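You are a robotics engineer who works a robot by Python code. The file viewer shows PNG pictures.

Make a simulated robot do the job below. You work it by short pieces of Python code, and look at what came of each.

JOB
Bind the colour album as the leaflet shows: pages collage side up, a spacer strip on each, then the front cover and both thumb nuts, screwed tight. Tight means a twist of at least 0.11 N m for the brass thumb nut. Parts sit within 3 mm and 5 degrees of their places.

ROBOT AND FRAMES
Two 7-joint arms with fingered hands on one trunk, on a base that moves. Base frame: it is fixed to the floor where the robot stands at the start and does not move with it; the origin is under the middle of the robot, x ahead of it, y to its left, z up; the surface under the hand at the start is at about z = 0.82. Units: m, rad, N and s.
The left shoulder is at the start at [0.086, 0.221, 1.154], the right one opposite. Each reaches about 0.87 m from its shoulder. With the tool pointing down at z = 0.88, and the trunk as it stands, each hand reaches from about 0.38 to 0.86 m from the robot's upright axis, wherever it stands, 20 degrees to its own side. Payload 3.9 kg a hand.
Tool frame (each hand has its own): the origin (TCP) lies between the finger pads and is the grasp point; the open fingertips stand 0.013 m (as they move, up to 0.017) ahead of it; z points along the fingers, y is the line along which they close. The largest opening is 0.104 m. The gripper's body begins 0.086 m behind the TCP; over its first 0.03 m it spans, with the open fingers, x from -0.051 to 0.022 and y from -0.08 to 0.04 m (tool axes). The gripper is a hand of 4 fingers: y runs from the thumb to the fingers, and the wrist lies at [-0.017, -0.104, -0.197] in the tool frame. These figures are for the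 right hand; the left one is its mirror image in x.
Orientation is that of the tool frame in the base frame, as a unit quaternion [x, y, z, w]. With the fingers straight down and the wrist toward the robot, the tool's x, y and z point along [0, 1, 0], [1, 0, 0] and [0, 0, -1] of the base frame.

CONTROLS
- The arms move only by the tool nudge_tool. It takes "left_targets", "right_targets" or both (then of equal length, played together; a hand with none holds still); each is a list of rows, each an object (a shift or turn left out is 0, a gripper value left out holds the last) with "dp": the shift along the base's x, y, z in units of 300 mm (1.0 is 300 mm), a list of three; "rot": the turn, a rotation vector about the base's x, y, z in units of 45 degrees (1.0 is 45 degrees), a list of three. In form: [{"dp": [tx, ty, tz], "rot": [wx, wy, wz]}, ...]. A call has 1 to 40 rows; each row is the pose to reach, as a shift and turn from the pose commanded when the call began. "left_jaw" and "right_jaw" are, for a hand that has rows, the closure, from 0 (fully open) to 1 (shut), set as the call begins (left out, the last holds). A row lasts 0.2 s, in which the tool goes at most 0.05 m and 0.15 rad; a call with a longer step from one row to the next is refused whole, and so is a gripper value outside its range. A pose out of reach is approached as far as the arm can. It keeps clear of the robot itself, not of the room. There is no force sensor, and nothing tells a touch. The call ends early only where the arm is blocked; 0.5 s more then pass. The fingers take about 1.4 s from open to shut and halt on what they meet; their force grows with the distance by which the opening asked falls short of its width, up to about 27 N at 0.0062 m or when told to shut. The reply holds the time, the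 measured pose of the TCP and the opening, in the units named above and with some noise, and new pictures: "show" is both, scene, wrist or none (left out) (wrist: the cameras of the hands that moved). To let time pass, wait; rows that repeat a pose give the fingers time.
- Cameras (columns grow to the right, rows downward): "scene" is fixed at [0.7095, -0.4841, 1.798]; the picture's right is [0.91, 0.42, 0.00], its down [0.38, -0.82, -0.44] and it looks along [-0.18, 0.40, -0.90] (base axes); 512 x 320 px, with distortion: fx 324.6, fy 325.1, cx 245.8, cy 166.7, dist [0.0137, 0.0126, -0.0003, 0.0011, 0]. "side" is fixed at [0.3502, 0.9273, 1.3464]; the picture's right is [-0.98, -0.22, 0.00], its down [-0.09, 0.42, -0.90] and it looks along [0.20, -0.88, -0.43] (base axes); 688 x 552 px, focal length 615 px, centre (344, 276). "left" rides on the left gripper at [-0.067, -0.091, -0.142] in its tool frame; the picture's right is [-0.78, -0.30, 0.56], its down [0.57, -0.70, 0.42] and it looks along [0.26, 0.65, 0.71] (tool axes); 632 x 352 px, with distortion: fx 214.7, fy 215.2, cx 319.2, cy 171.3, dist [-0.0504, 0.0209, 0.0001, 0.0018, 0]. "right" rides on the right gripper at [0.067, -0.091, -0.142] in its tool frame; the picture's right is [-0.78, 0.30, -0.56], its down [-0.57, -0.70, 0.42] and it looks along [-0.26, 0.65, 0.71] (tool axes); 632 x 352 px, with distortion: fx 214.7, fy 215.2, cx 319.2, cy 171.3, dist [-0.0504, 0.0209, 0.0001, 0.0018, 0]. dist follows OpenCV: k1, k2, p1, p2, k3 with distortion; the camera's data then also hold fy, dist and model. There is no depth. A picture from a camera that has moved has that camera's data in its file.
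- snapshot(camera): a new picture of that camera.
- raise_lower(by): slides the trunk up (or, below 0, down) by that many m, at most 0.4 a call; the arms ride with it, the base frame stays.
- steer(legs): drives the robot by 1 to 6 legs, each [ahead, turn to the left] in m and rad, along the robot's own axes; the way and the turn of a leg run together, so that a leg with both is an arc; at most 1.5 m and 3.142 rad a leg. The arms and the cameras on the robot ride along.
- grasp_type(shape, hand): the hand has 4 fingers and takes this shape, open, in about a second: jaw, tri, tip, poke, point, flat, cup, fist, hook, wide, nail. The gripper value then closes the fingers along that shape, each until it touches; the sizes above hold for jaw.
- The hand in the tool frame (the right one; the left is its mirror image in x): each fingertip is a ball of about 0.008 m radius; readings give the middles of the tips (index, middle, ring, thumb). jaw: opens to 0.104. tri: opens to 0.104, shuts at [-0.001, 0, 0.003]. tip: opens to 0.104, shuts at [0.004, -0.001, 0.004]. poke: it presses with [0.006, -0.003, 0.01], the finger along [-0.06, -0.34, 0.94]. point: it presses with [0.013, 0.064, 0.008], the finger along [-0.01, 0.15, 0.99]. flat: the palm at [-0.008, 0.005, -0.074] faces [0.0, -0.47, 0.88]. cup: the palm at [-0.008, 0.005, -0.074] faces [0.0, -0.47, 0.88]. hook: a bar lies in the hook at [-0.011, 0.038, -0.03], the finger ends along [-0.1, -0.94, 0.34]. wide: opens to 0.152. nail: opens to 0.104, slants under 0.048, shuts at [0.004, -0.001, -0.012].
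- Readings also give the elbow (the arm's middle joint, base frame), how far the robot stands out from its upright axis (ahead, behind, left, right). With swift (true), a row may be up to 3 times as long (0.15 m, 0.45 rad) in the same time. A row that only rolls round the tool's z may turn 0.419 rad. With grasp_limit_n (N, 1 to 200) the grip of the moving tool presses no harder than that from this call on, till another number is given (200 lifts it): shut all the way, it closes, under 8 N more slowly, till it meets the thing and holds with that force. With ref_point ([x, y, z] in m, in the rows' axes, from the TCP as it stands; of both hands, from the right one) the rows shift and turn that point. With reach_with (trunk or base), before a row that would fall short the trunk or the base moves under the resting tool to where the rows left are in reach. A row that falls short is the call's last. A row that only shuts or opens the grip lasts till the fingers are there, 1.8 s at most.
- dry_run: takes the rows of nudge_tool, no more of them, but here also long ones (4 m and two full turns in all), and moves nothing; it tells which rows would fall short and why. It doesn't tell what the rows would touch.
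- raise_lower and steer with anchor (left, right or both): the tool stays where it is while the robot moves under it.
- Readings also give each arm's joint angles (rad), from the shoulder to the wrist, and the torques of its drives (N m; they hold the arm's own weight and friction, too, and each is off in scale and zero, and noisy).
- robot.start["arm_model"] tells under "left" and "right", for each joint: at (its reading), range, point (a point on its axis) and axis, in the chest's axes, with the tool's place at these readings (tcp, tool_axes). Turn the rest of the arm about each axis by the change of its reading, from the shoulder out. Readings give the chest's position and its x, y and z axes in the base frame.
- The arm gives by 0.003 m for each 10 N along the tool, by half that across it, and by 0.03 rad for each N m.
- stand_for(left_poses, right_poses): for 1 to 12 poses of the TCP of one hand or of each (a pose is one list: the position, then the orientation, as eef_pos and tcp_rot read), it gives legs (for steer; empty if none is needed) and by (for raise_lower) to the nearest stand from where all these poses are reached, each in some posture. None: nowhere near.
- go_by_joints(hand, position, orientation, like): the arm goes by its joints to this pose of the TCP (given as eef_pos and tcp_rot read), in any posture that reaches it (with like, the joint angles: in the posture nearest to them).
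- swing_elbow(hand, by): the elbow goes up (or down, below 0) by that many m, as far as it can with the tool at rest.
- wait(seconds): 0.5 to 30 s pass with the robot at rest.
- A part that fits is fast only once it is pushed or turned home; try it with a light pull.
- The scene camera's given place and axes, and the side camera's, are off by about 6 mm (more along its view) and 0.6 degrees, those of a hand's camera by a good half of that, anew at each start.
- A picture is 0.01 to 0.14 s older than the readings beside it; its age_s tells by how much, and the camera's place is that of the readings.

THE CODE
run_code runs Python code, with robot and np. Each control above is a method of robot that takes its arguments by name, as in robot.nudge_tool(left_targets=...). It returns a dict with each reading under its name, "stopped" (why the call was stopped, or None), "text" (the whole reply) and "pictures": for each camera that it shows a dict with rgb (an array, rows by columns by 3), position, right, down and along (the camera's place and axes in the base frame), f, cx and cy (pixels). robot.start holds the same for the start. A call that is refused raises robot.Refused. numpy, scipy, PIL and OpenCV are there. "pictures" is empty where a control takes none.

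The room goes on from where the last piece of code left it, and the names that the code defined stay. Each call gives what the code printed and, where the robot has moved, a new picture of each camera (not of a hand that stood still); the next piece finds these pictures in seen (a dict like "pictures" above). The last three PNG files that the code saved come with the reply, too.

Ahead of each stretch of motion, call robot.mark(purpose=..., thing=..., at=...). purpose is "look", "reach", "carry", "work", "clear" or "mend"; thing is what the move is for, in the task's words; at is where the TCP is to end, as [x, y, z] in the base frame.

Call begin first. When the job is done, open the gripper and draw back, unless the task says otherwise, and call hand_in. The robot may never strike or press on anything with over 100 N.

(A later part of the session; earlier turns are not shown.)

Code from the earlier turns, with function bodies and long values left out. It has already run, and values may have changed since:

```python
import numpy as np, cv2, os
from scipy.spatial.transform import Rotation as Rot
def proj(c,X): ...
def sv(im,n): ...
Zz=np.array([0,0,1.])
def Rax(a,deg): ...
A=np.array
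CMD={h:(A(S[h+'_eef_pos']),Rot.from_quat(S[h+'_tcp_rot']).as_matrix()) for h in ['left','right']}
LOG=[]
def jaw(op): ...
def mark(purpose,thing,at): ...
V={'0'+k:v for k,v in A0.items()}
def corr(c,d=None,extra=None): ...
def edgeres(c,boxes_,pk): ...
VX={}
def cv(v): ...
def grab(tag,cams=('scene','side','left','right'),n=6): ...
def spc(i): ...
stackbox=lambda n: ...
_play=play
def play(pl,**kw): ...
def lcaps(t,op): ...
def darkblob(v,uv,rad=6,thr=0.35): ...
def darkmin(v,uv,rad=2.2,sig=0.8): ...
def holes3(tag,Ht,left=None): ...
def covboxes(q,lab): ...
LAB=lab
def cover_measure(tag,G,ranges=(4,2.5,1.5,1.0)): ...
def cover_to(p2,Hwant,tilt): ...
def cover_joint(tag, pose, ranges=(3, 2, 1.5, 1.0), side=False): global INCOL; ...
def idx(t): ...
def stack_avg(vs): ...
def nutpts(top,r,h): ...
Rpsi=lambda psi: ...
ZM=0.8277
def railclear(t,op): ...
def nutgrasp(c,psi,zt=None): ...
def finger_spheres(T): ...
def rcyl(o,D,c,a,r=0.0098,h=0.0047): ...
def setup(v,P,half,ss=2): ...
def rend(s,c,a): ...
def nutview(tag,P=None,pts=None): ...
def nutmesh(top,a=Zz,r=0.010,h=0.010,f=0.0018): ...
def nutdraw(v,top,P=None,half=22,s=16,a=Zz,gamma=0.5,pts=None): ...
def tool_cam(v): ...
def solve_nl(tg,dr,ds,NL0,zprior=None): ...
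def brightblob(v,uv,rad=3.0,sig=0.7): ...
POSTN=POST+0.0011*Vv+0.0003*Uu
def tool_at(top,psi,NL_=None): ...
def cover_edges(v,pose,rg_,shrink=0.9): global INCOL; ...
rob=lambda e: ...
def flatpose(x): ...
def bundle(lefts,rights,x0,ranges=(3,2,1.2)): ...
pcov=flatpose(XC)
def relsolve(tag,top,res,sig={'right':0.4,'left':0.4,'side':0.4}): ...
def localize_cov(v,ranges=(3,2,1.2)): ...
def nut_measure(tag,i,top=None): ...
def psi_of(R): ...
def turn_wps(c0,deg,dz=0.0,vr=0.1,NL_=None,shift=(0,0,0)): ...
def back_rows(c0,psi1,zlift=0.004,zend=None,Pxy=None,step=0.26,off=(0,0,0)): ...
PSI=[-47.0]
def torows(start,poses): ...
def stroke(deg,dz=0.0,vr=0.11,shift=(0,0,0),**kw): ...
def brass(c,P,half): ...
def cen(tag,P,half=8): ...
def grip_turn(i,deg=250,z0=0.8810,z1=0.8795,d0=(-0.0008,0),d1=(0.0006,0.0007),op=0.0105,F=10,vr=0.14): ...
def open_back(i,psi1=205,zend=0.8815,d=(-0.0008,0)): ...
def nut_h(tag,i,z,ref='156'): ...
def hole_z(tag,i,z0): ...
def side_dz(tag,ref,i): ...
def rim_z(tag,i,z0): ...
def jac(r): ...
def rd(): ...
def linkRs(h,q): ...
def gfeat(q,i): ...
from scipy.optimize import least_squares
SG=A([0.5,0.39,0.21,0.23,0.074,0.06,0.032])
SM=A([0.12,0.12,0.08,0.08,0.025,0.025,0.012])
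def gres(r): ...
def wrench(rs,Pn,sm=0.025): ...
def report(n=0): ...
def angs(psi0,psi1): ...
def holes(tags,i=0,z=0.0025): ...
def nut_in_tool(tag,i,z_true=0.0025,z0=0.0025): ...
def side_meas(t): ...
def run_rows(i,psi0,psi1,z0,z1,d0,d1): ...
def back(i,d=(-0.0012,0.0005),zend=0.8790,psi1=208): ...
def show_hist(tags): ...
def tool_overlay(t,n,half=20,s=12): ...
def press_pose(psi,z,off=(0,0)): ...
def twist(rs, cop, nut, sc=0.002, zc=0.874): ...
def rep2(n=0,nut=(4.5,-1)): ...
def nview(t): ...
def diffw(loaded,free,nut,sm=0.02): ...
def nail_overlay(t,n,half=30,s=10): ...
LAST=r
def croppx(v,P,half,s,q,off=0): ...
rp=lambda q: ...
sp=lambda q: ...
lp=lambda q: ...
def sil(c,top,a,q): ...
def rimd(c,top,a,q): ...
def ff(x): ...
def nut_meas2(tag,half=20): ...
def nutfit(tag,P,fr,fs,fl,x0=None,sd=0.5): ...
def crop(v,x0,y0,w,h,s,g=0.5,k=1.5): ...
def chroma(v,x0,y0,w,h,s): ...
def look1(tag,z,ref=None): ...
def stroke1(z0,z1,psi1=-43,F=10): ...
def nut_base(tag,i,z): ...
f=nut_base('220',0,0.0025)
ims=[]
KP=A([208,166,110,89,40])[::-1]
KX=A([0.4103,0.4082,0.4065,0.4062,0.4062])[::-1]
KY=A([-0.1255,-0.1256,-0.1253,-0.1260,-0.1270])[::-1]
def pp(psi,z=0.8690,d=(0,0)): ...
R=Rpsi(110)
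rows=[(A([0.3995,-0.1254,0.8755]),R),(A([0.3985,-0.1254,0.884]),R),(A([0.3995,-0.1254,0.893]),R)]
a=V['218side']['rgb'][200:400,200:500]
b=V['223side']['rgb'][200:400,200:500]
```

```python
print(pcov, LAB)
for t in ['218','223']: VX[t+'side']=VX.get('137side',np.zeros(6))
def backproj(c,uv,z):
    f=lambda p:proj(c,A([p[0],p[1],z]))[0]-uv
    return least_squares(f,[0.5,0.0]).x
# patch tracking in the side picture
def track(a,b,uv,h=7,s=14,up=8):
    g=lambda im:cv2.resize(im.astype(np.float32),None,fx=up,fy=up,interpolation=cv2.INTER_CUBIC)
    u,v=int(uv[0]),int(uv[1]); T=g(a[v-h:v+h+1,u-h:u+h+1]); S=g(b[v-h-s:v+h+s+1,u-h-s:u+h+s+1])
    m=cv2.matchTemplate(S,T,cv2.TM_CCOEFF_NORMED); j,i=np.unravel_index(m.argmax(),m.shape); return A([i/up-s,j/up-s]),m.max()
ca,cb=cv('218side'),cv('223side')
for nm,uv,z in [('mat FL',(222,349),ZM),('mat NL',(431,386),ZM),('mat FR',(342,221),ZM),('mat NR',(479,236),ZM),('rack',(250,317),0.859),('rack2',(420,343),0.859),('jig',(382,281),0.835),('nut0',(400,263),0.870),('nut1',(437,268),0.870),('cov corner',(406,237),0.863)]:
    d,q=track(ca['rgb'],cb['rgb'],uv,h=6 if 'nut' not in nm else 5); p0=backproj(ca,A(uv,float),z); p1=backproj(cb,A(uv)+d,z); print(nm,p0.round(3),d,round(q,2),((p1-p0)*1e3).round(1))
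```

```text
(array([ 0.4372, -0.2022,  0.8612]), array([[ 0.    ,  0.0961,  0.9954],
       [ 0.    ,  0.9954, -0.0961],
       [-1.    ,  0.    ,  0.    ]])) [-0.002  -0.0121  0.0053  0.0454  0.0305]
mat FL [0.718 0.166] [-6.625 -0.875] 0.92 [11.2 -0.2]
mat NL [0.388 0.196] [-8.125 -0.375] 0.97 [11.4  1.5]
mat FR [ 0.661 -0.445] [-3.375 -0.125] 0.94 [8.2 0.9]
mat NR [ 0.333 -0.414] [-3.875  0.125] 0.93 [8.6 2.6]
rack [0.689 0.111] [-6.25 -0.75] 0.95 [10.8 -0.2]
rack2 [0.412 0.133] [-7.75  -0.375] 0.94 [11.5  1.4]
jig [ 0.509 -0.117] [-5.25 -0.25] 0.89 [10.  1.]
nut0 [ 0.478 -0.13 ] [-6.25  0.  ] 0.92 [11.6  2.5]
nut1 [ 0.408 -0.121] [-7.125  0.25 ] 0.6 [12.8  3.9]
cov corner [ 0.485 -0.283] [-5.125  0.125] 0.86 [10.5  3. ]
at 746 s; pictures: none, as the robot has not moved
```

```python
POSTN_OLD=POSTN.copy() if hasattr(POSTN,'copy') else POSTN; pcov_old=pcov
POSTN=A(POSTN_OLD)+A([[0.0114,0.0015,0],[0.0116,0.0022,0]])
Rs=Rax(Zz,-0.5); pcov=(pcov_old[0]+A([0.0109,0.002,0]),Rs@pcov_old[1])
def localize2(v,ranges=(4,3,2,1.2)):
    V[v]['occ']={'stack':stackbox(9)}; VX[v]=np.zeros(6); B_=covboxes(pcov,LAB)
    for rg_ in ranges:
        E=cover_edges(v,pcov,rg_)
        def f(d):
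            c=corr(V[v],None,d); return np.r_[rob(edgeres(c,B_,E)/(0.3*max(1,rg_/1.5)))*0.6,d/A([0.002]*3+[0.005]*3)]
        VX[v]=least_squares(f,VX[v],x_scale=0.001).x
    e=edgeres(cv(v),B_,E); return len(e),round(float(np.median(np.abs(e))),2),(VX[v]*1e3).round(1).tolist()
end=A([0.4100+0.0116,-0.1258+0.0022,0.8905])
ps=np.linspace(110,208,9)[1:]; p0=CMD['right'][0]
rows=[(p0+(end-p0)*min(1,(k+1)/6),Rpsi(p)) for k,p in enumerate(ps)]
print(robot.dry_run(right_targets=torows(CMD['right'],rows))['text'])
mark('reach','brass thumb nut',end)
play({'right':rows}); PSI[0]=208
grab('224',('right','side'),16); print(localize2('224right')); VX['224side']=VX.get('137side',np.zeros(6))
print(*nut_base('224',1,0.0025)); f=nut_base('224',0,0.0025); print(*f); print('near from far',f[0][:2]+[-39.1,59.1]); report(0)
ims=[]
for t,i in [('220',0),('224',1)]:
    im=V[t+'right']['rgb']; ims.append(cv2.resize(((im[150:300,220:370]/255.)**0.55*255).astype(np.uint8),None,fx=6,fy=6,interpolation=cv2.INTER_CUBIC))
sv(np.hstack(ims),'a.png')
```

```text
every row is in reach
right fingertips at the last pose, as now bent (base frame): [[0.415, -0.136, 0.886], [0.407, -0.119, 0.886], [0.414, -0.094, 0.944], [0.432, -0.118, 0.887]]
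Traceback (most recent call last):
  File "code359", line 17, in <module>
    play({'right':rows}); PSI[0]=208
    ~~~~^^^^^^^^^^^^^^^^
  File "code51", line 6, in play
    r=_play(pl,**kw)
  File "code11", line 42, in play
    r=robot.nudge_tool(**args); LAST=r; LOG.append(r)
Refused: row 1 steps farther than a row can; nothing moved
at 746 s; pictures: scene, side
```

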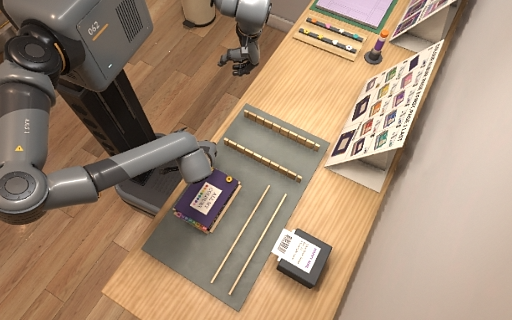

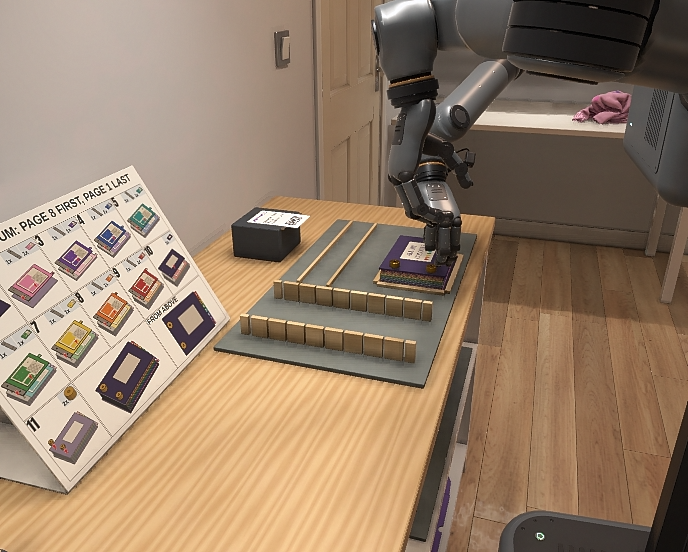

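```python
ps=np.linspace(110,208,13)[1:]; p0=CMD['right'][0]
rows=[(p0+(end-p0)*min(1,(k+1)/9),Rpsi(p)) for k,p in enumerate(ps)]
mark('reach','brass thumb nut',end)
play({'right':rows}); PSI[0]=208
grab('224',('right','side'),16); print(localize2('224right')); VX['224side']=VX.get('137side',np.zeros(6))
print(*nut_base('224',1,0.0025)); f=nut_base('224',0,0.0025); print(*f); print('near from far',f[0][:2]+[-39.1,59.1]); report(0)
ims=[]
for t,i in [('220',0),('224',1)]:
    im=V[t+'right']['rgb']; ims.append(cv2.resize(((im[150:300,220:370]/255.)**0.55*255).astype(np.uint8),None,fx=6,fy=6,interpolation=cv2.INTER_CUBIC))
sv(np.hstack(ims),'a.png')
```

```text
right t=748.5 p [ 0.4213 -0.124   0.89  ] err mm [-0.3 -0.4 -0.5] mrad [-1.  3. -5.] open 0.0063 q [ 1.26  0.77 -1.52  1.81  1.82 -1.71 -2.35] chz 1.2582 
(331, 0.13, [-1.0, 1.2, -3.4, -1.3, 7.3, 3.3])
[-0.8  2.7 18. ] (2.19, 0.64, 1.34, 14) [ 418.5 -124.6  872. ] [ 421.3 -124.   890. ] [ 424.1 -122.5  892. ]
[ 38.  -55.9  17.4] (0.37, -0.05, 1.89, 18) [ 488.4 -131.6  872.4] [ 421.3 -124.   890. ] [ 424.1 -122.5  892. ]
near from far [-1.1  3.2]
748.5 z 0.89 op 6.3 [[9.0, 10.5, 4.2], [-11.3, 11.0, 4.1], [-0.9, -11.9, 3.1]] F [-0.3  0.2  0. ] Mz -0.014
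at 748 s; pictures: scene, right, side, a.png
```

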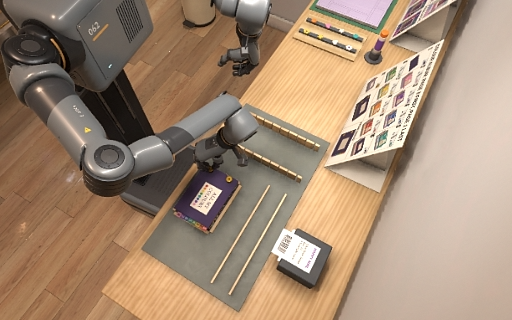

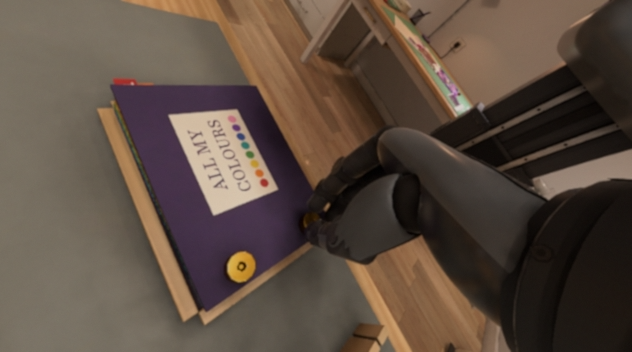

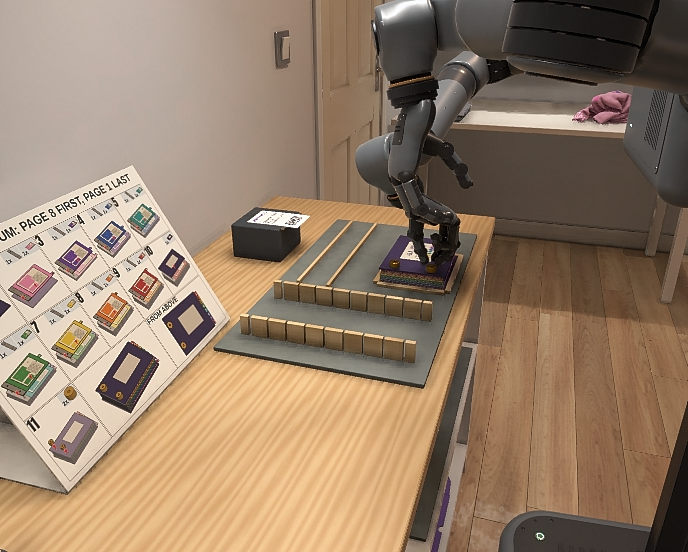

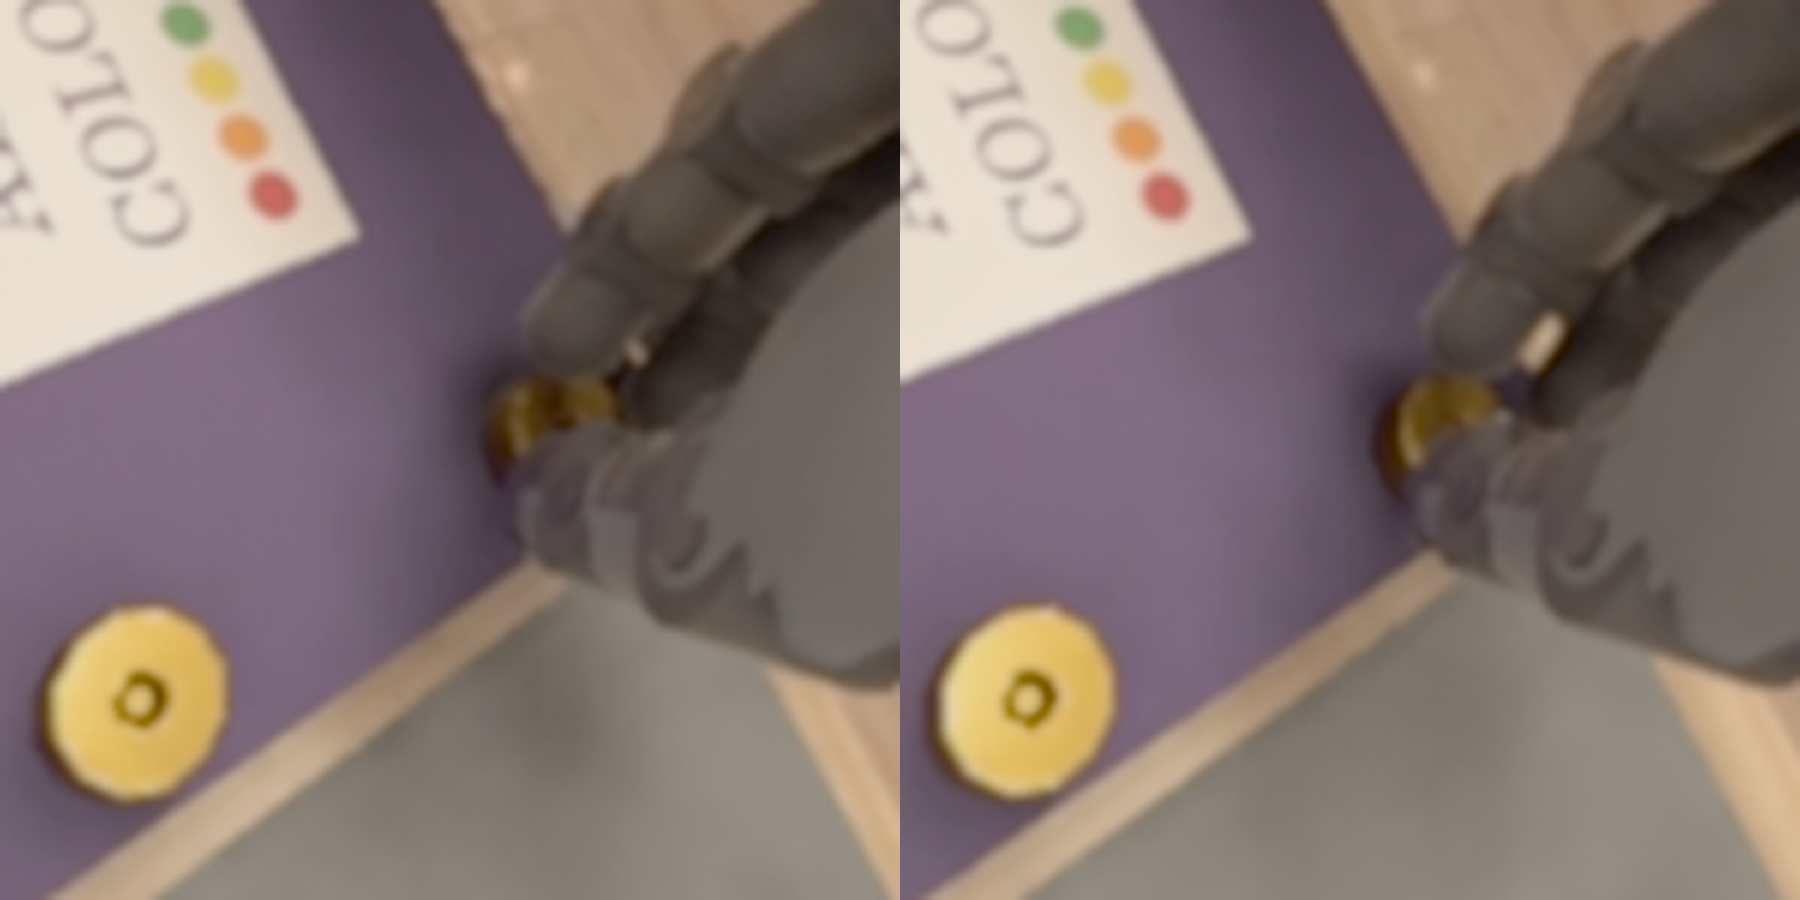

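```python
D1=(0.0115,0.0005)
rows=[pp(208,z,D1) for z in (0.883,0.877,0.872,0.869)]+[pp(p,0.869,D1) for p in np.arange(201,165,-7)]
mark('work','brass thumb nut',rows[-1][0])
_play({'right':rows}); PSI[0]=166
grab('225',('right','side'),8); n0=len(LOG); report(3); print(LAST['right_joint angles'])
print(localize2('225right')); VX['225side']=VX.get('137side',np.zeros(6))
tl=tool_cam('225right'); print('nut in tool',(tl[1].T@(POSTN[1]+0.0025*Zz-tl[0])*1e3).round(1))
sv(np.vstack([nutview('221'),nutview('225')]),'a.png')
```

```text
right t=751.0 p [ 0.4147 -0.1269  0.885 ] err mm [-5.  -1.8 16. ] mrad [3. 2. 6.] open 0.0047 q [ 1.17  0.92 -1.44  1.8   2.   -1.44 -1.91] chz 1.2575 
751.0 z 0.885 op 4.7 [[9.0, 10.5, 4.2], [-11.6, 6.9, 2.8], [1.5, -11.6, 2.9]] F [  9.    5.9 -37.1] Mz -0.184
751.5 z 0.8844 op 4.3 [[9.0, 10.5, 4.2], [-10.5, 8.7, 3.0], [1.4, -11.9, 3.1]] F [  7.5   5.7 -36.9] Mz -0.175
752.0 z 0.8837 op 8.5 [[9.0, 10.5, 4.2], [-11.3, 9.8, 3.3], [0.1, -11.7, 1.9]] F [  6.    5.9 -36. ] Mz -0.186
752.5 z 0.8837 op 6.5 [[9.0, 10.5, 4.2], [-11.3, 9.8, 3.3], [-0.1, -12.1, 3.0]] F [  5.1   6.1 -36.6] Mz -0.15
mean F [  6.8   5.9 -36.7] Mz -0.168 +- 0.026
[1.173, 0.925, -1.44, 1.796, 2.005, -1.443, -1.913]
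(316, 0.13, [-0.4, 2.3, -2.5, 1.5, 14.6, 4.8])
nut in tool [-3.1 -2.9 13.1]
at 752 s; pictures: scene, right, left, side, a.png
```

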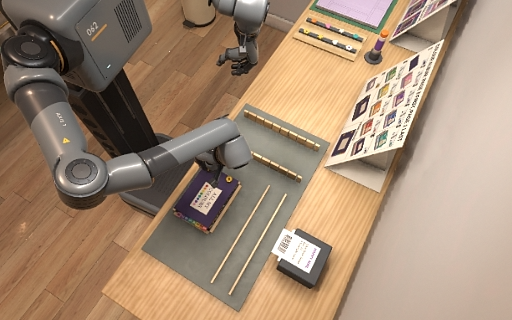

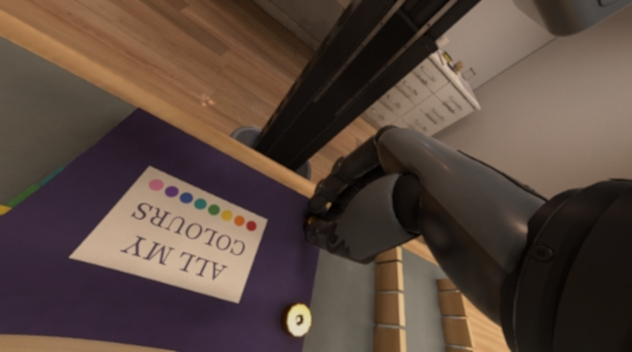

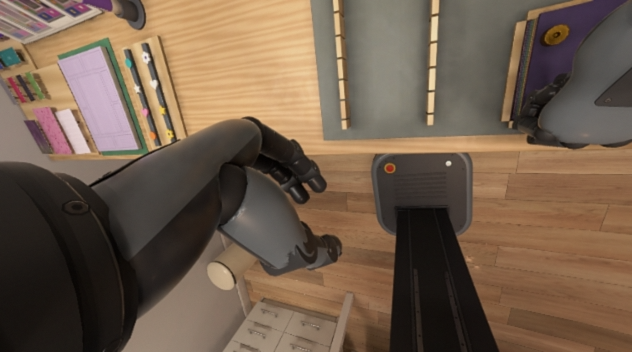

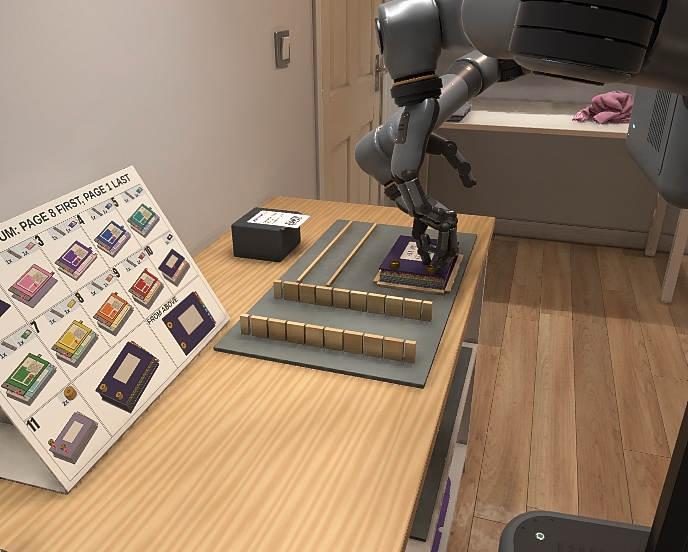

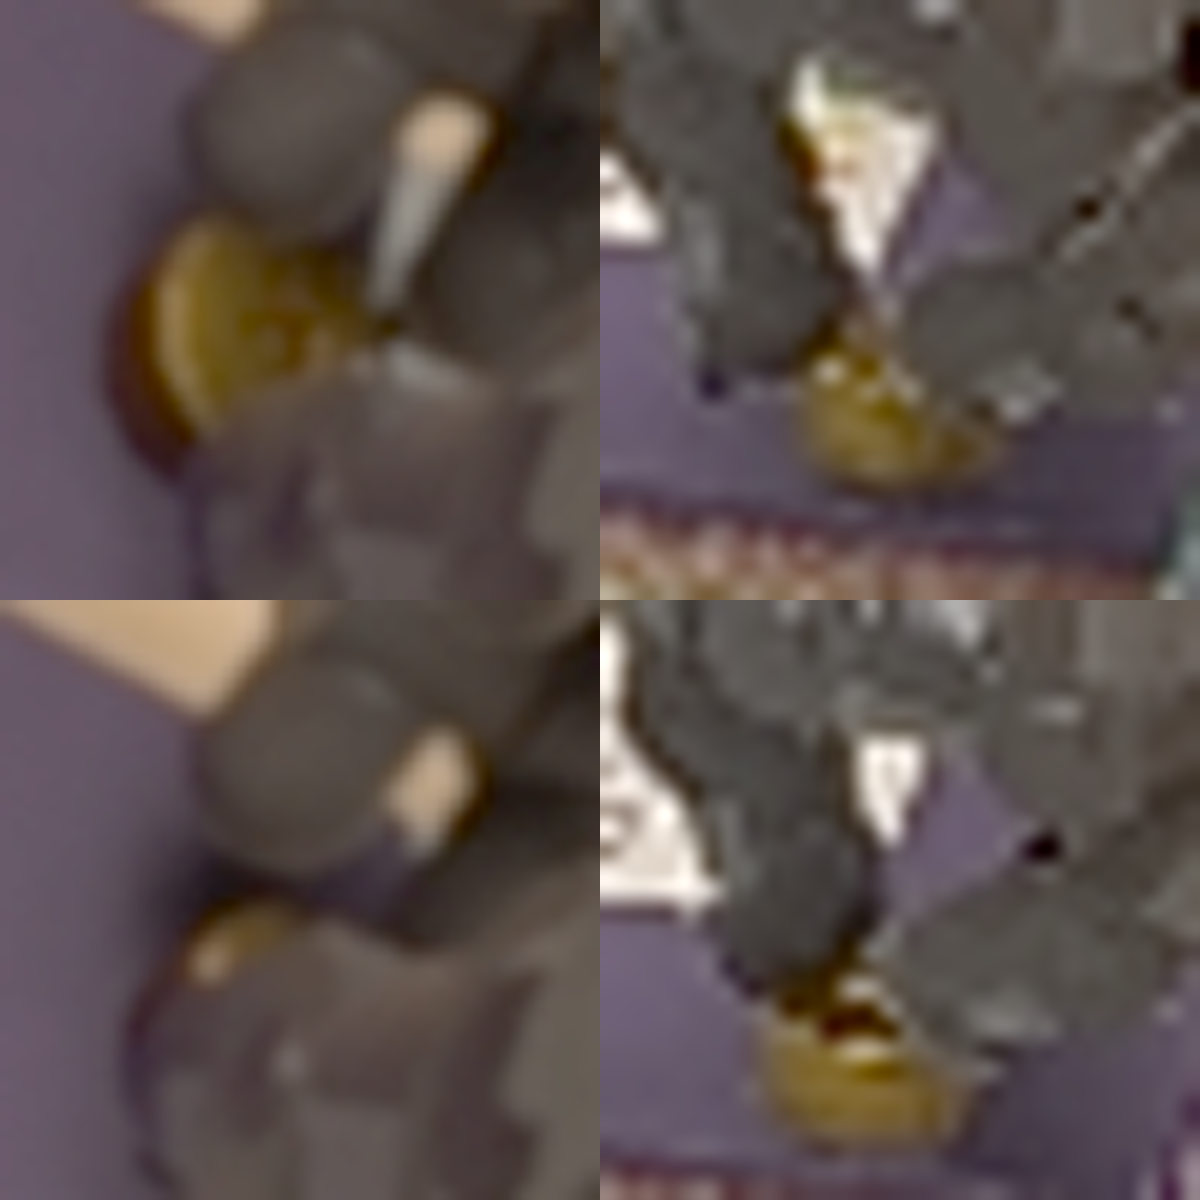

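```python
rs=[V['225right']['rd']]+[robot.wait(seconds=0.5) for k in range(3)]
for r in rs: print(r['t'],r['right_eef_pos'],(A(r['right_fingertips'])[[0,1,3]]*1e3).round(1).tolist())
for sc in (0.002,0.02):
    print('225 thumb',sc,*twist(rs[1:],(-1,-11),(-3.1,-3.2),sc))
    print('225 mid',sc,*twist(rs[1:],(-9,4),(-3.1,-3.2),sc))
    print('225 first',sc,*twist(rs[:1],(-5,-4),(-3.1,-3.2),sc))
    print('221',sc,*twist([V['221right']['rd']],(-5,0),(0,0),sc))
    print('190',sc,*twist([V['190right']['rd']],(-4,0),(-1,-1),sc))
    print('191',sc,*twist([V['191right']['rd']],(-2,-2),(-1,-1),sc))
    print('193',sc,*twist([V['193right']['rd']],(-9,4),(-6,-2),sc))
print(SG,SM)
```

```text
751.0 [0.4147, -0.1269, 0.885] [[9.0, 10.5, 4.2], [-11.6, 6.9, 2.8], [1.5, -11.6, 2.9]]
753.0 [0.4174, -0.1266, 0.8838] [[9.0, 10.5, 4.2], [-11.5, 11.5, 2.8], [-0.1, -12.1, 3.0]]
753.5 [0.4171, -0.1265, 0.8838] [[9.0, 10.5, 4.2], [-11.4, 10.4, 2.6], [-0.1, -12.1, 3.0]]
754.0 [0.4171, -0.1265, 0.8838] [[9.0, 10.5, 4.2], [-11.4, 10.4, 2.6], [-0.4, -12.5, 2.0]]
225 thumb 0.002 F [-8.1 -4.1 36.6] twist 0.058 +- 0.038 cop [-8.  -6.3] chi2 69.8
225 mid 0.002 F [-8.5 -2.9 36.3] twist -0.014 +- 0.038 cop [-11.7   4.8] chi2 29.6
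225 first 0.002 F [-8.8 -7.9 37.5] twist 0.071 +- 0.05 cop [-6.2 -2.3] chi2 22.3
221 0.002 F [-2.6  0.2 28.6] twist 0.123 +- 0.047 cop [-4.7 -0.6] chi2 14.4
190 0.002 F [-2.   0.1 26.3] twist 0.25 +- 0.048 cop [-3.5  0.6] chi2 12.3
191 0.002 F [-0.1 -0.6 25.5] twist 0.202 +- 0.051 cop [-1.5 -2.6] chi2 6.7
193 0.002 F [-12.   -2.8  38.3] twist 0.082 +- 0.055 cop [-8.2  4.9] chi2 17.7
225 thumb 0.02 F [-10.1  -3.7  37. ] twist -0.165 +- 0.074 cop [-21.   -1.3] chi2 23.4
225 mid 0.02 F [-10.   -3.6  37. ] twist -0.161 +- 0.074 cop [-20.8  -0.5] chi2 22.6
225 first 0.02 F [-8.3 -6.  36.8] twist 0.094 +- 0.111 cop [-3.8 13.1] chi2 15.8
221 0.02 F [-2.9 -0.7 28.9] twist 0.1 +- 0.11 cop [-7.1 -9.5] chi2 13.2
190 0.02 F [ 0.1  0.5 25.4] twist 0.494 +- 0.149 cop [15.2 10.6] chi2 8.5
191 0.02 F [ 1.4 -1.7 24.8] twist 0.367 +- 0.158 cop [ 11.2 -10.1] chi2 4.2
193 0.02 F [-9.  -2.3 37.2] twist 0.422 +- 0.162 cop [ 9.5 14.1] chi2 11.7
[0.5   0.39  0.21  0.23  0.074 0.06  0.032] [0.12  0.12  0.08  0.08  0.025 0.025 0.012]
at 754 s; pictures: scene, right, side
```

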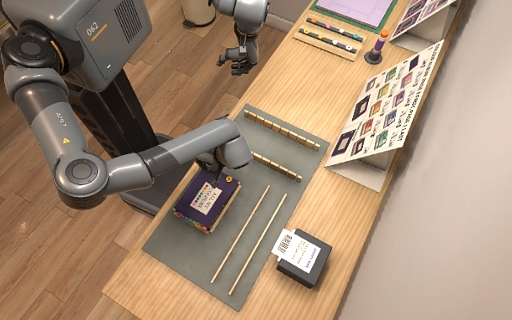

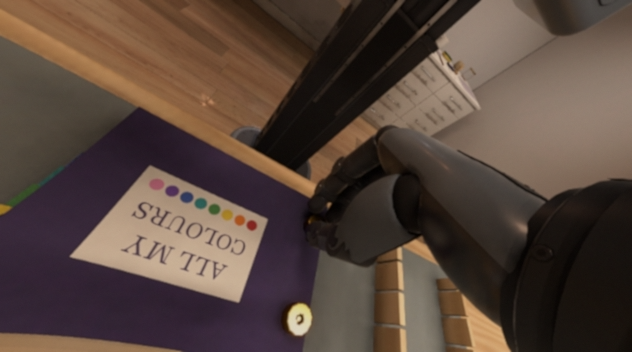

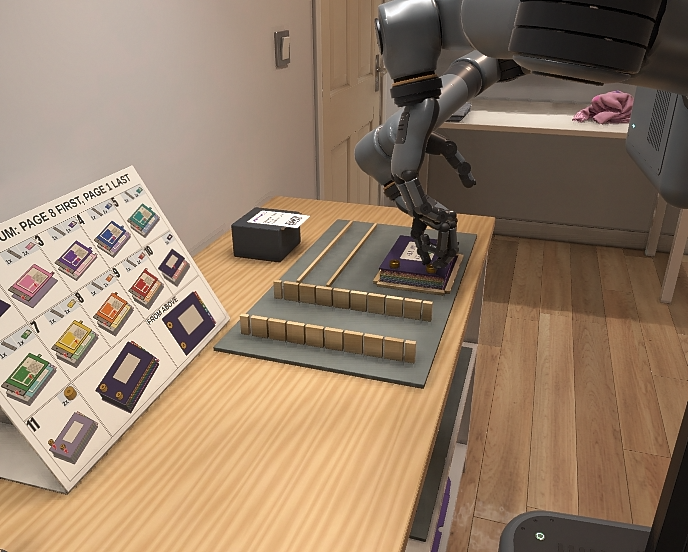

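```python
NB=A([0.41895,-0.1247,0]); NT=A([-0.0008,0.0,0])
def pq(psi,z,nt=None):
    R=Rpsi(psi); p=NB-R@(NT if nt is None else nt); p[2]=z; return (p,R)
R=Rpsi(166)
rows=[(A([0.4185,-0.1258,0.879]),R),(A([0.418,-0.126,0.888]),R),(A([0.4185,-0.1255,0.8915]),R)]
mark('mend','brass thumb nut',pq(208,0.8895)[0])
_play({'right':rows},quiet=True)
rows=[pq(p,0.8915) for p in np.linspace(166,208,7)[1:-1]]+[pq(208,0.8895)]
play({'right':rows},rjaw=jaw(0.003),grasp_limit_n=16); PSI[0]=208
grab('226',('right','side'),16); print(localize2('226right')); VX['226side']=VX.get('137side',np.zeros(6))
print(*nut_base('226',1,0.0025)); f=nut_base('226',0,0.0025); print(*f); print('near from far',f[0][:2]+[-39.1,59.1]); report(0)
ims=[]
for t,i in [('224',0),('226',1)]:
    im=V[t+'right']['rgb']; ims.append(cv2.resize(((im[150:300,220:370]/255.)**0.55*255).astype(np.uint8),None,fx=6,fy=6,interpolation=cv2.INTER_CUBIC))
sv(np.hstack(ims),'a.png')
```

```text
right t=756.9 p [ 0.4204 -0.1257  0.8886] err mm [ 1.1 -0.3 -0.9] mrad [ 0.  4. -2.] open 0.0018 q [ 1.26  0.78 -1.52  1.83  1.82 -1.71 -2.35] chz 1.2567 
(333, 0.14, [-3.0, 1.7, -4.0, -3.5, 11.2, 3.2])
[-1.4  1.1 16. ] (-0.22, 0.29, -0.16, 11) [ 418.7 -125.   872.6] [ 420.4 -125.7  888.6] [ 424.8 -124.1  890. ]
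[ 36.6 -56.3  15.2] (-0.62, 0.33, 2.04, 22) [ 487.2 -131.7  873.1] [ 420.4 -125.7  888.6] [ 424.8 -124.1  890. ]
near from far [-2.5  2.8]
756.9 z 0.8886 op 1.8 [[8.2, 9.8, 3.5], [-10.8, 10.0, 3.8], [0.6, -10.3, 3.1]] F [-0.   0.   0.8] Mz -0.048
at 757 s; pictures: scene, right, left, side, a.png
```

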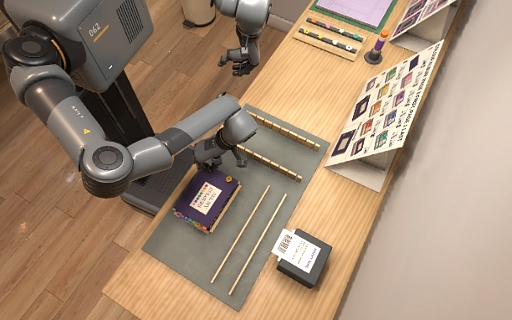

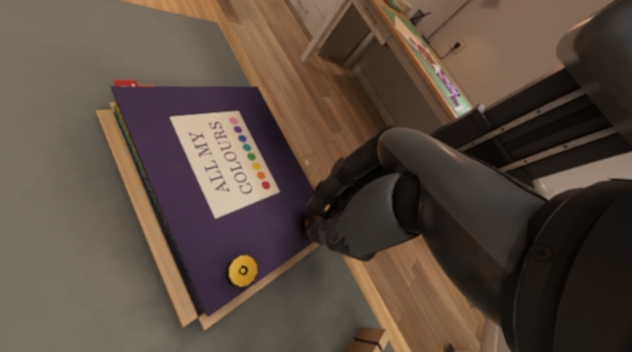

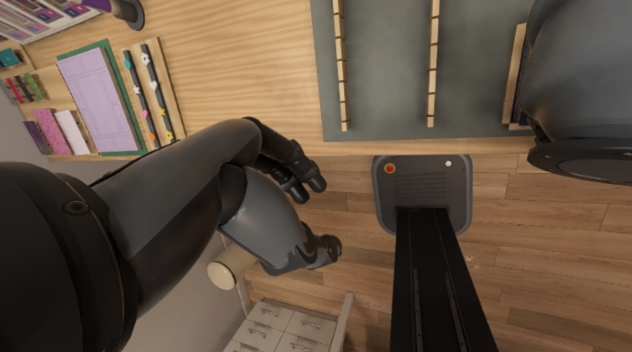

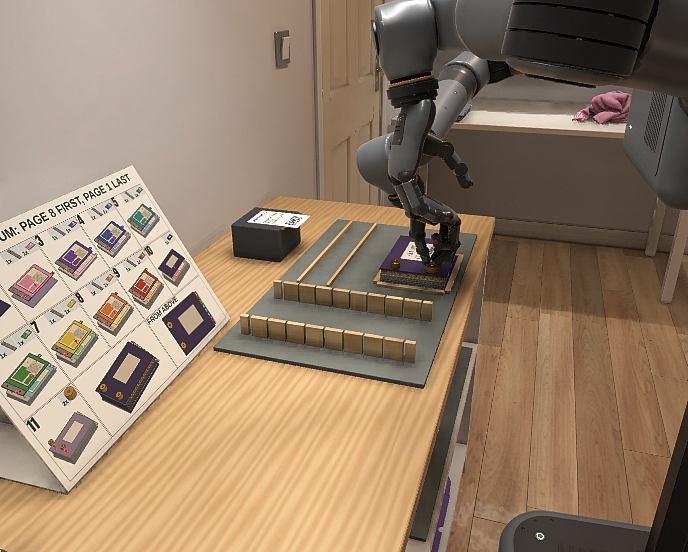

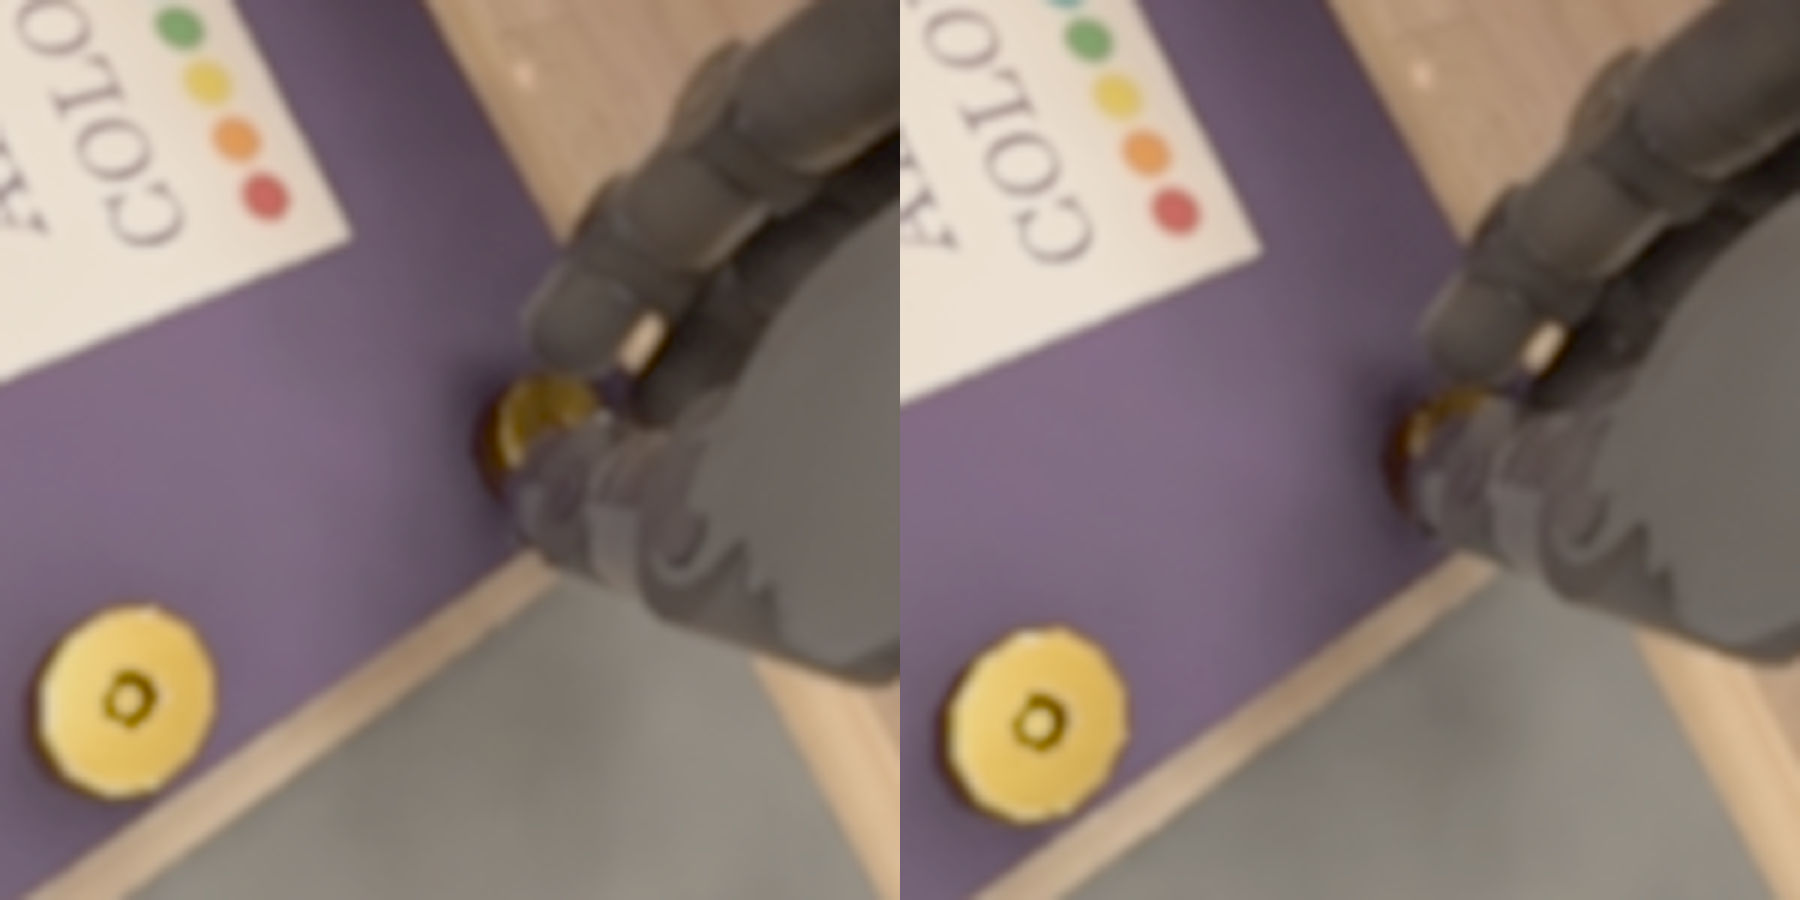

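```python
def album_fit(tag,p0):
    v=tag+'right'; VX[v]=np.zeros(6); pose=p0
    for rg_ in (4,3,2,1.2):
        V[v]['occ']={'stack':stackbox(9)}; E=cover_edges(v,pose,rg_)
        mk=lambda x:(p0[0]+x[:3],Rot.from_rotvec(x[3:6]).as_matrix()@p0[1])
        def f(x):
            c=corr(V[v],None,x[6:]); return np.r_[rob(edgeres(c,covboxes(mk(x),LAB),E)/(0.3*max(1,rg_/1.5)))*0.6,x[:6]/A([0.01,0.01,0.001,0.01,0.01,0.05]),x[6:]/A([0.0007]*3+[0.002]*3)]
        x=least_squares(f,np.zeros(12),x_scale=0.001).x; pose=mk(x); VX[v]=x[6:]
    return pose,x
for t in ['217','218','219','220','224','226']:
    p0=pcov_old if int(t)<222 else pcov
    pose,x=album_fit(t,p0); Rr=pose[1]@pcov_old[1].T
    posts=A([pose[0]+Rr@(P+0.0025*Zz-pcov_old[0]) for P in POSTN_OLD]); tl=tool_cam(t+'right')
    print(t,'shift',((pose[0]-pcov_old[0])*1e3).round(1),'rot mrad',(Rot.from_matrix(Rr).as_rotvec()*1e3).round(1),'near',(posts[1]*1e3).round(1),'in tool',(tl[1].T@(posts[1]-tl[0])*1e3).round(1),'far',(tl[1].T@(posts[0]-tl[0])*1e3).round(1))
a=V['218side']['rgb'][230:300,365:475]; b=V['226side']['rgb'][230:300,359:469]
sv(np.vstack([cv2.resize(((x/255.)**0.7*255).astype(np.uint8),None,fx=12,fy=12,interpolation=cv2.INTER_CUBIC) for x in (a,b)]),'a.png')
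```

```text
217 shift [-1.2 -1.2 -0.3] rot mrad [-0.1 -1.8 -0.9] near [ 408.2 -126.3  873.6] in tool [0.5 1.9 3. ] far [ 39.2 -56.5   2.8]
218 shift [-1.5 -2.3 -0.5] rot mrad [-1.  -1.8  1. ] near [ 407.8 -127.5  873.4] in tool [1.3 2.4 4. ] far [ 39.7 -56.1   3.7]
219 shift [-0.7 -0.2 -0.4] rot mrad [-0.4 -1.8  0.5] near [ 408.6 -125.4  873.5] in tool [-4.  -1.1 13.2] far [ 34.4 -59.7  12.9]
220 shift [-1.  -0.4  0.1] rot mrad [ 0.5 -2.5  0.2] near [ 408.3 -125.6  874. ] in tool [-0.2  1.5 12.2] far [ 38.  -57.2  11.9]
224 shift [ 8.6  0.6 -1.1] rot mrad [-1.3 -7.1 -2.2] near [ 418.1 -124.5  872.6] in tool [-1.  3. 18.] far [ 37.5 -55.5  17.3]
226 shift [11.9  0.1 -0.5] rot mrad [-1.8  0.7 -0. ] near [ 421.3 -125.1  873.4] in tool [-0.1 -1.1 15.5] far [ 38.4 -59.6  15.2]
at 757 s; pictures: a.png
```

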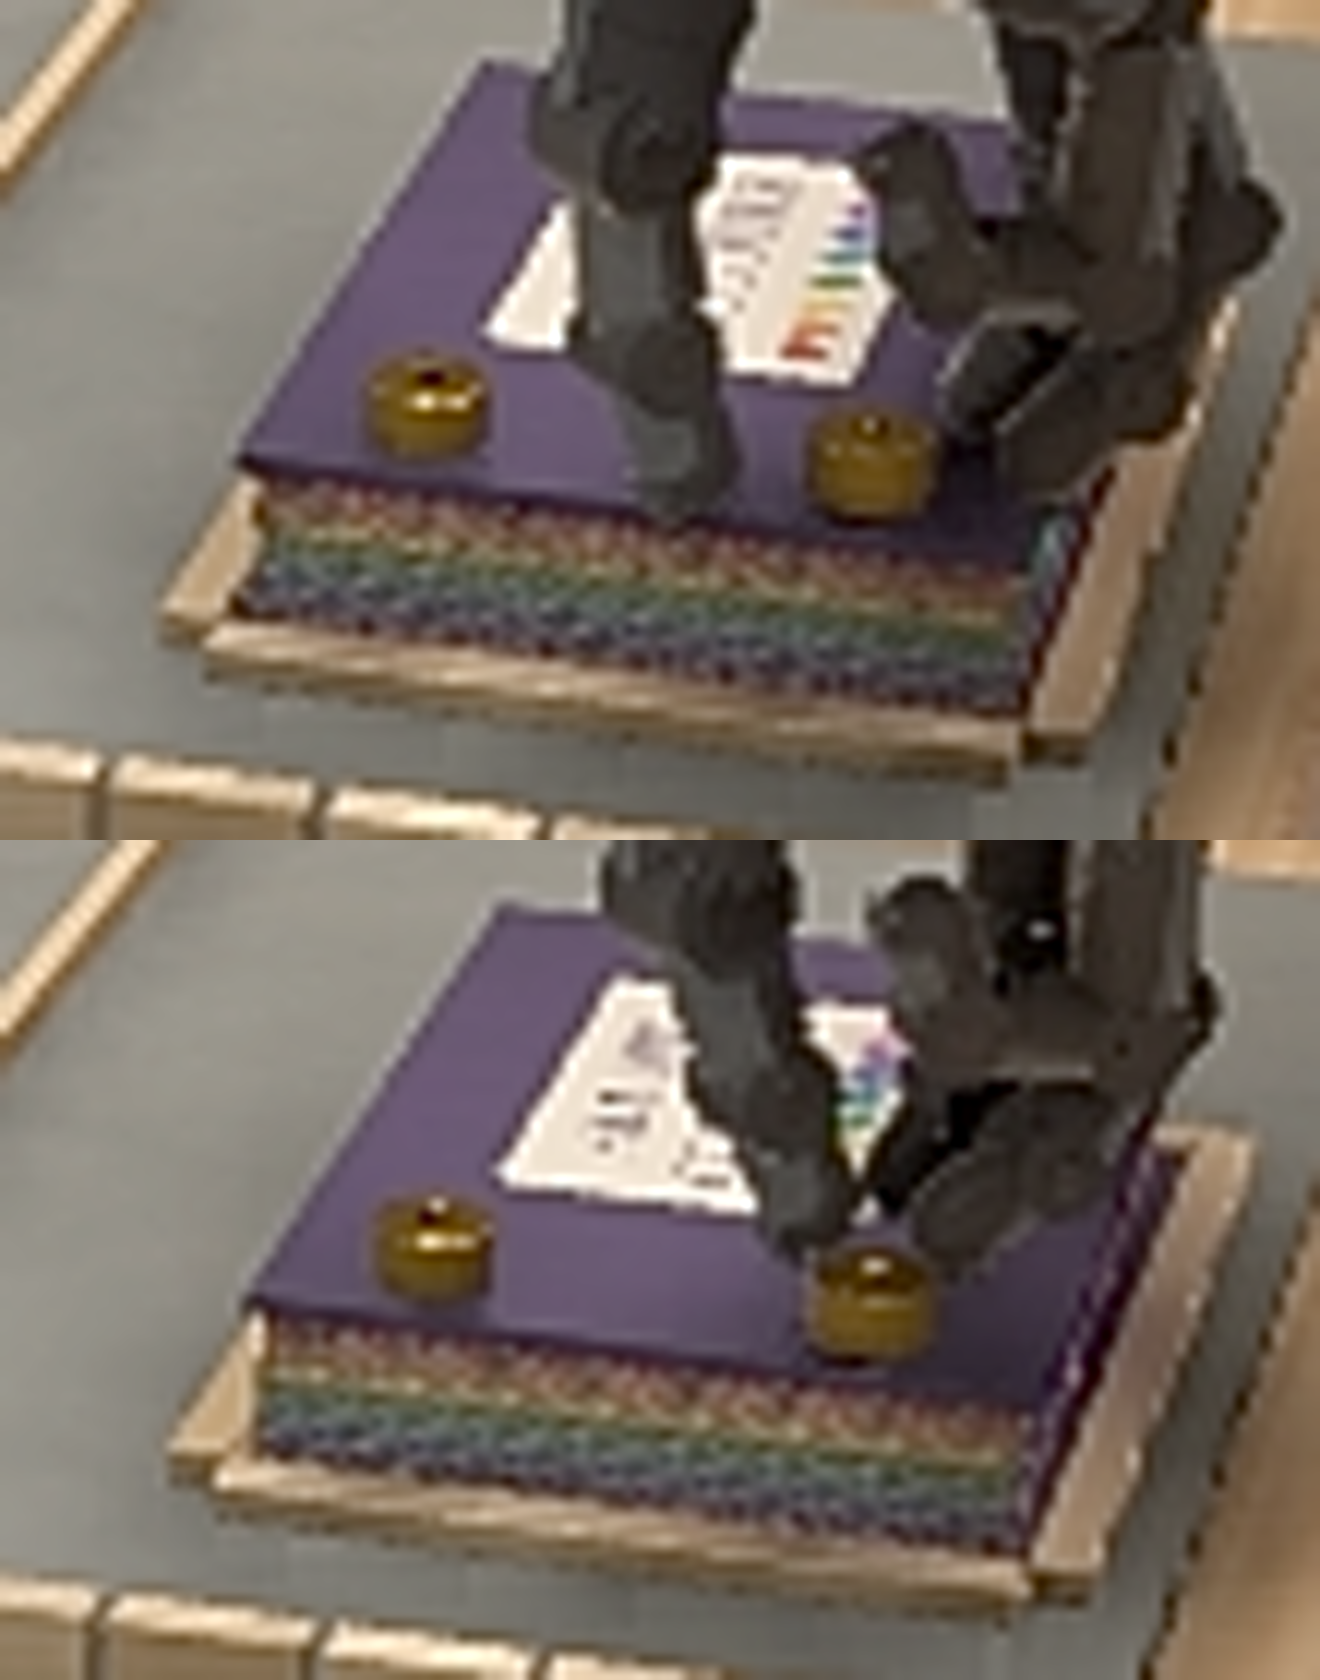

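```python
pcov=(pcov_old[0]+A([0.0095,0.0004,0]),pcov_old[1]); POSTN=A(POSTN_OLD)+A([0.0095,0.0004,0])
for t in ['224','226']:
    pose,x=album_fit(t,pcov); Rr=pose[1]@pcov_old[1].T
    posts=A([pose[0]+Rr@(P+0.0025*Zz-pcov_old[0]) for P in POSTN_OLD]); tl=tool_cam(t+'right')
    print(t,'shift',((pose[0]-pcov_old[0])*1e3).round(1),'rot mrad',(Rot.from_matrix(Rr).as_rotvec()*1e3).round(1),'near',(posts[1]*1e3).round(1),'in tool',(tl[1].T@(posts[1]-tl[0])*1e3).round(1),'far',(tl[1].T@(posts[0]-tl[0])*1e3).round(1))
    print(localize2(t+'right')); print(*nut_base(t,1,0.0025)); print(*nut_base(t,0,0.0025))
sv(np.vstack([np.hstack([nutdraw(t+'right',POSTN[i]+0.0025*Zz,half=24,s=12) for i in (0,1)]) for t in ('224','226')]),'a.png')
```

```text
224 shift [ 8.6  0.6 -1.1] rot mrad [-1.3 -7.1 -2.1] near [ 418.  -124.5  872.6] in tool [-1.  3. 18.] far [ 37.5 -55.5  17.3]
(331, 0.14, [-0.4, -0.2, -2.1, 3.7, 4.3, -2.7])
[-0.9  2.8 18. ] (2.15, 0.65, 1.34, 14) [ 418.4 -124.5  872. ] [ 421.3 -124.   890. ] [ 422.1 -124.3  892. ]
[ 37.8 -56.   17.4] (0.52, -0.11, 1.86, 18) [ 488.4 -131.4  872.4] [ 421.3 -124.   890. ] [ 422.1 -124.3  892. ]
226 shift [ 7.3  0.5 -0.6] rot mrad [-4.2 -9.5  0.8] near [ 416.5 -124.6  872.8] in tool [-2.7  2.8 16.1] far [ 35.8 -55.7  15.1]
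(333, 0.14, [-2.3, 0.4, -2.7, 1.5, 8.0, -2.7])
[-1.3  0.9 16. ] (-0.65, 0.57, -0.35, 9) [ 418.9 -125.   872.6] [ 420.4 -125.7  888.6] [ 422.8 -125.9  890. ]
[ 36.6 -56.5  15.1] (-1.13, 0.16, 2.31, 22) [ 487.4 -131.6  873.2] [ 420.4 -125.7  888.6] [ 422.8 -125.9  890. ]
at 757 s; pictures: a.png
```

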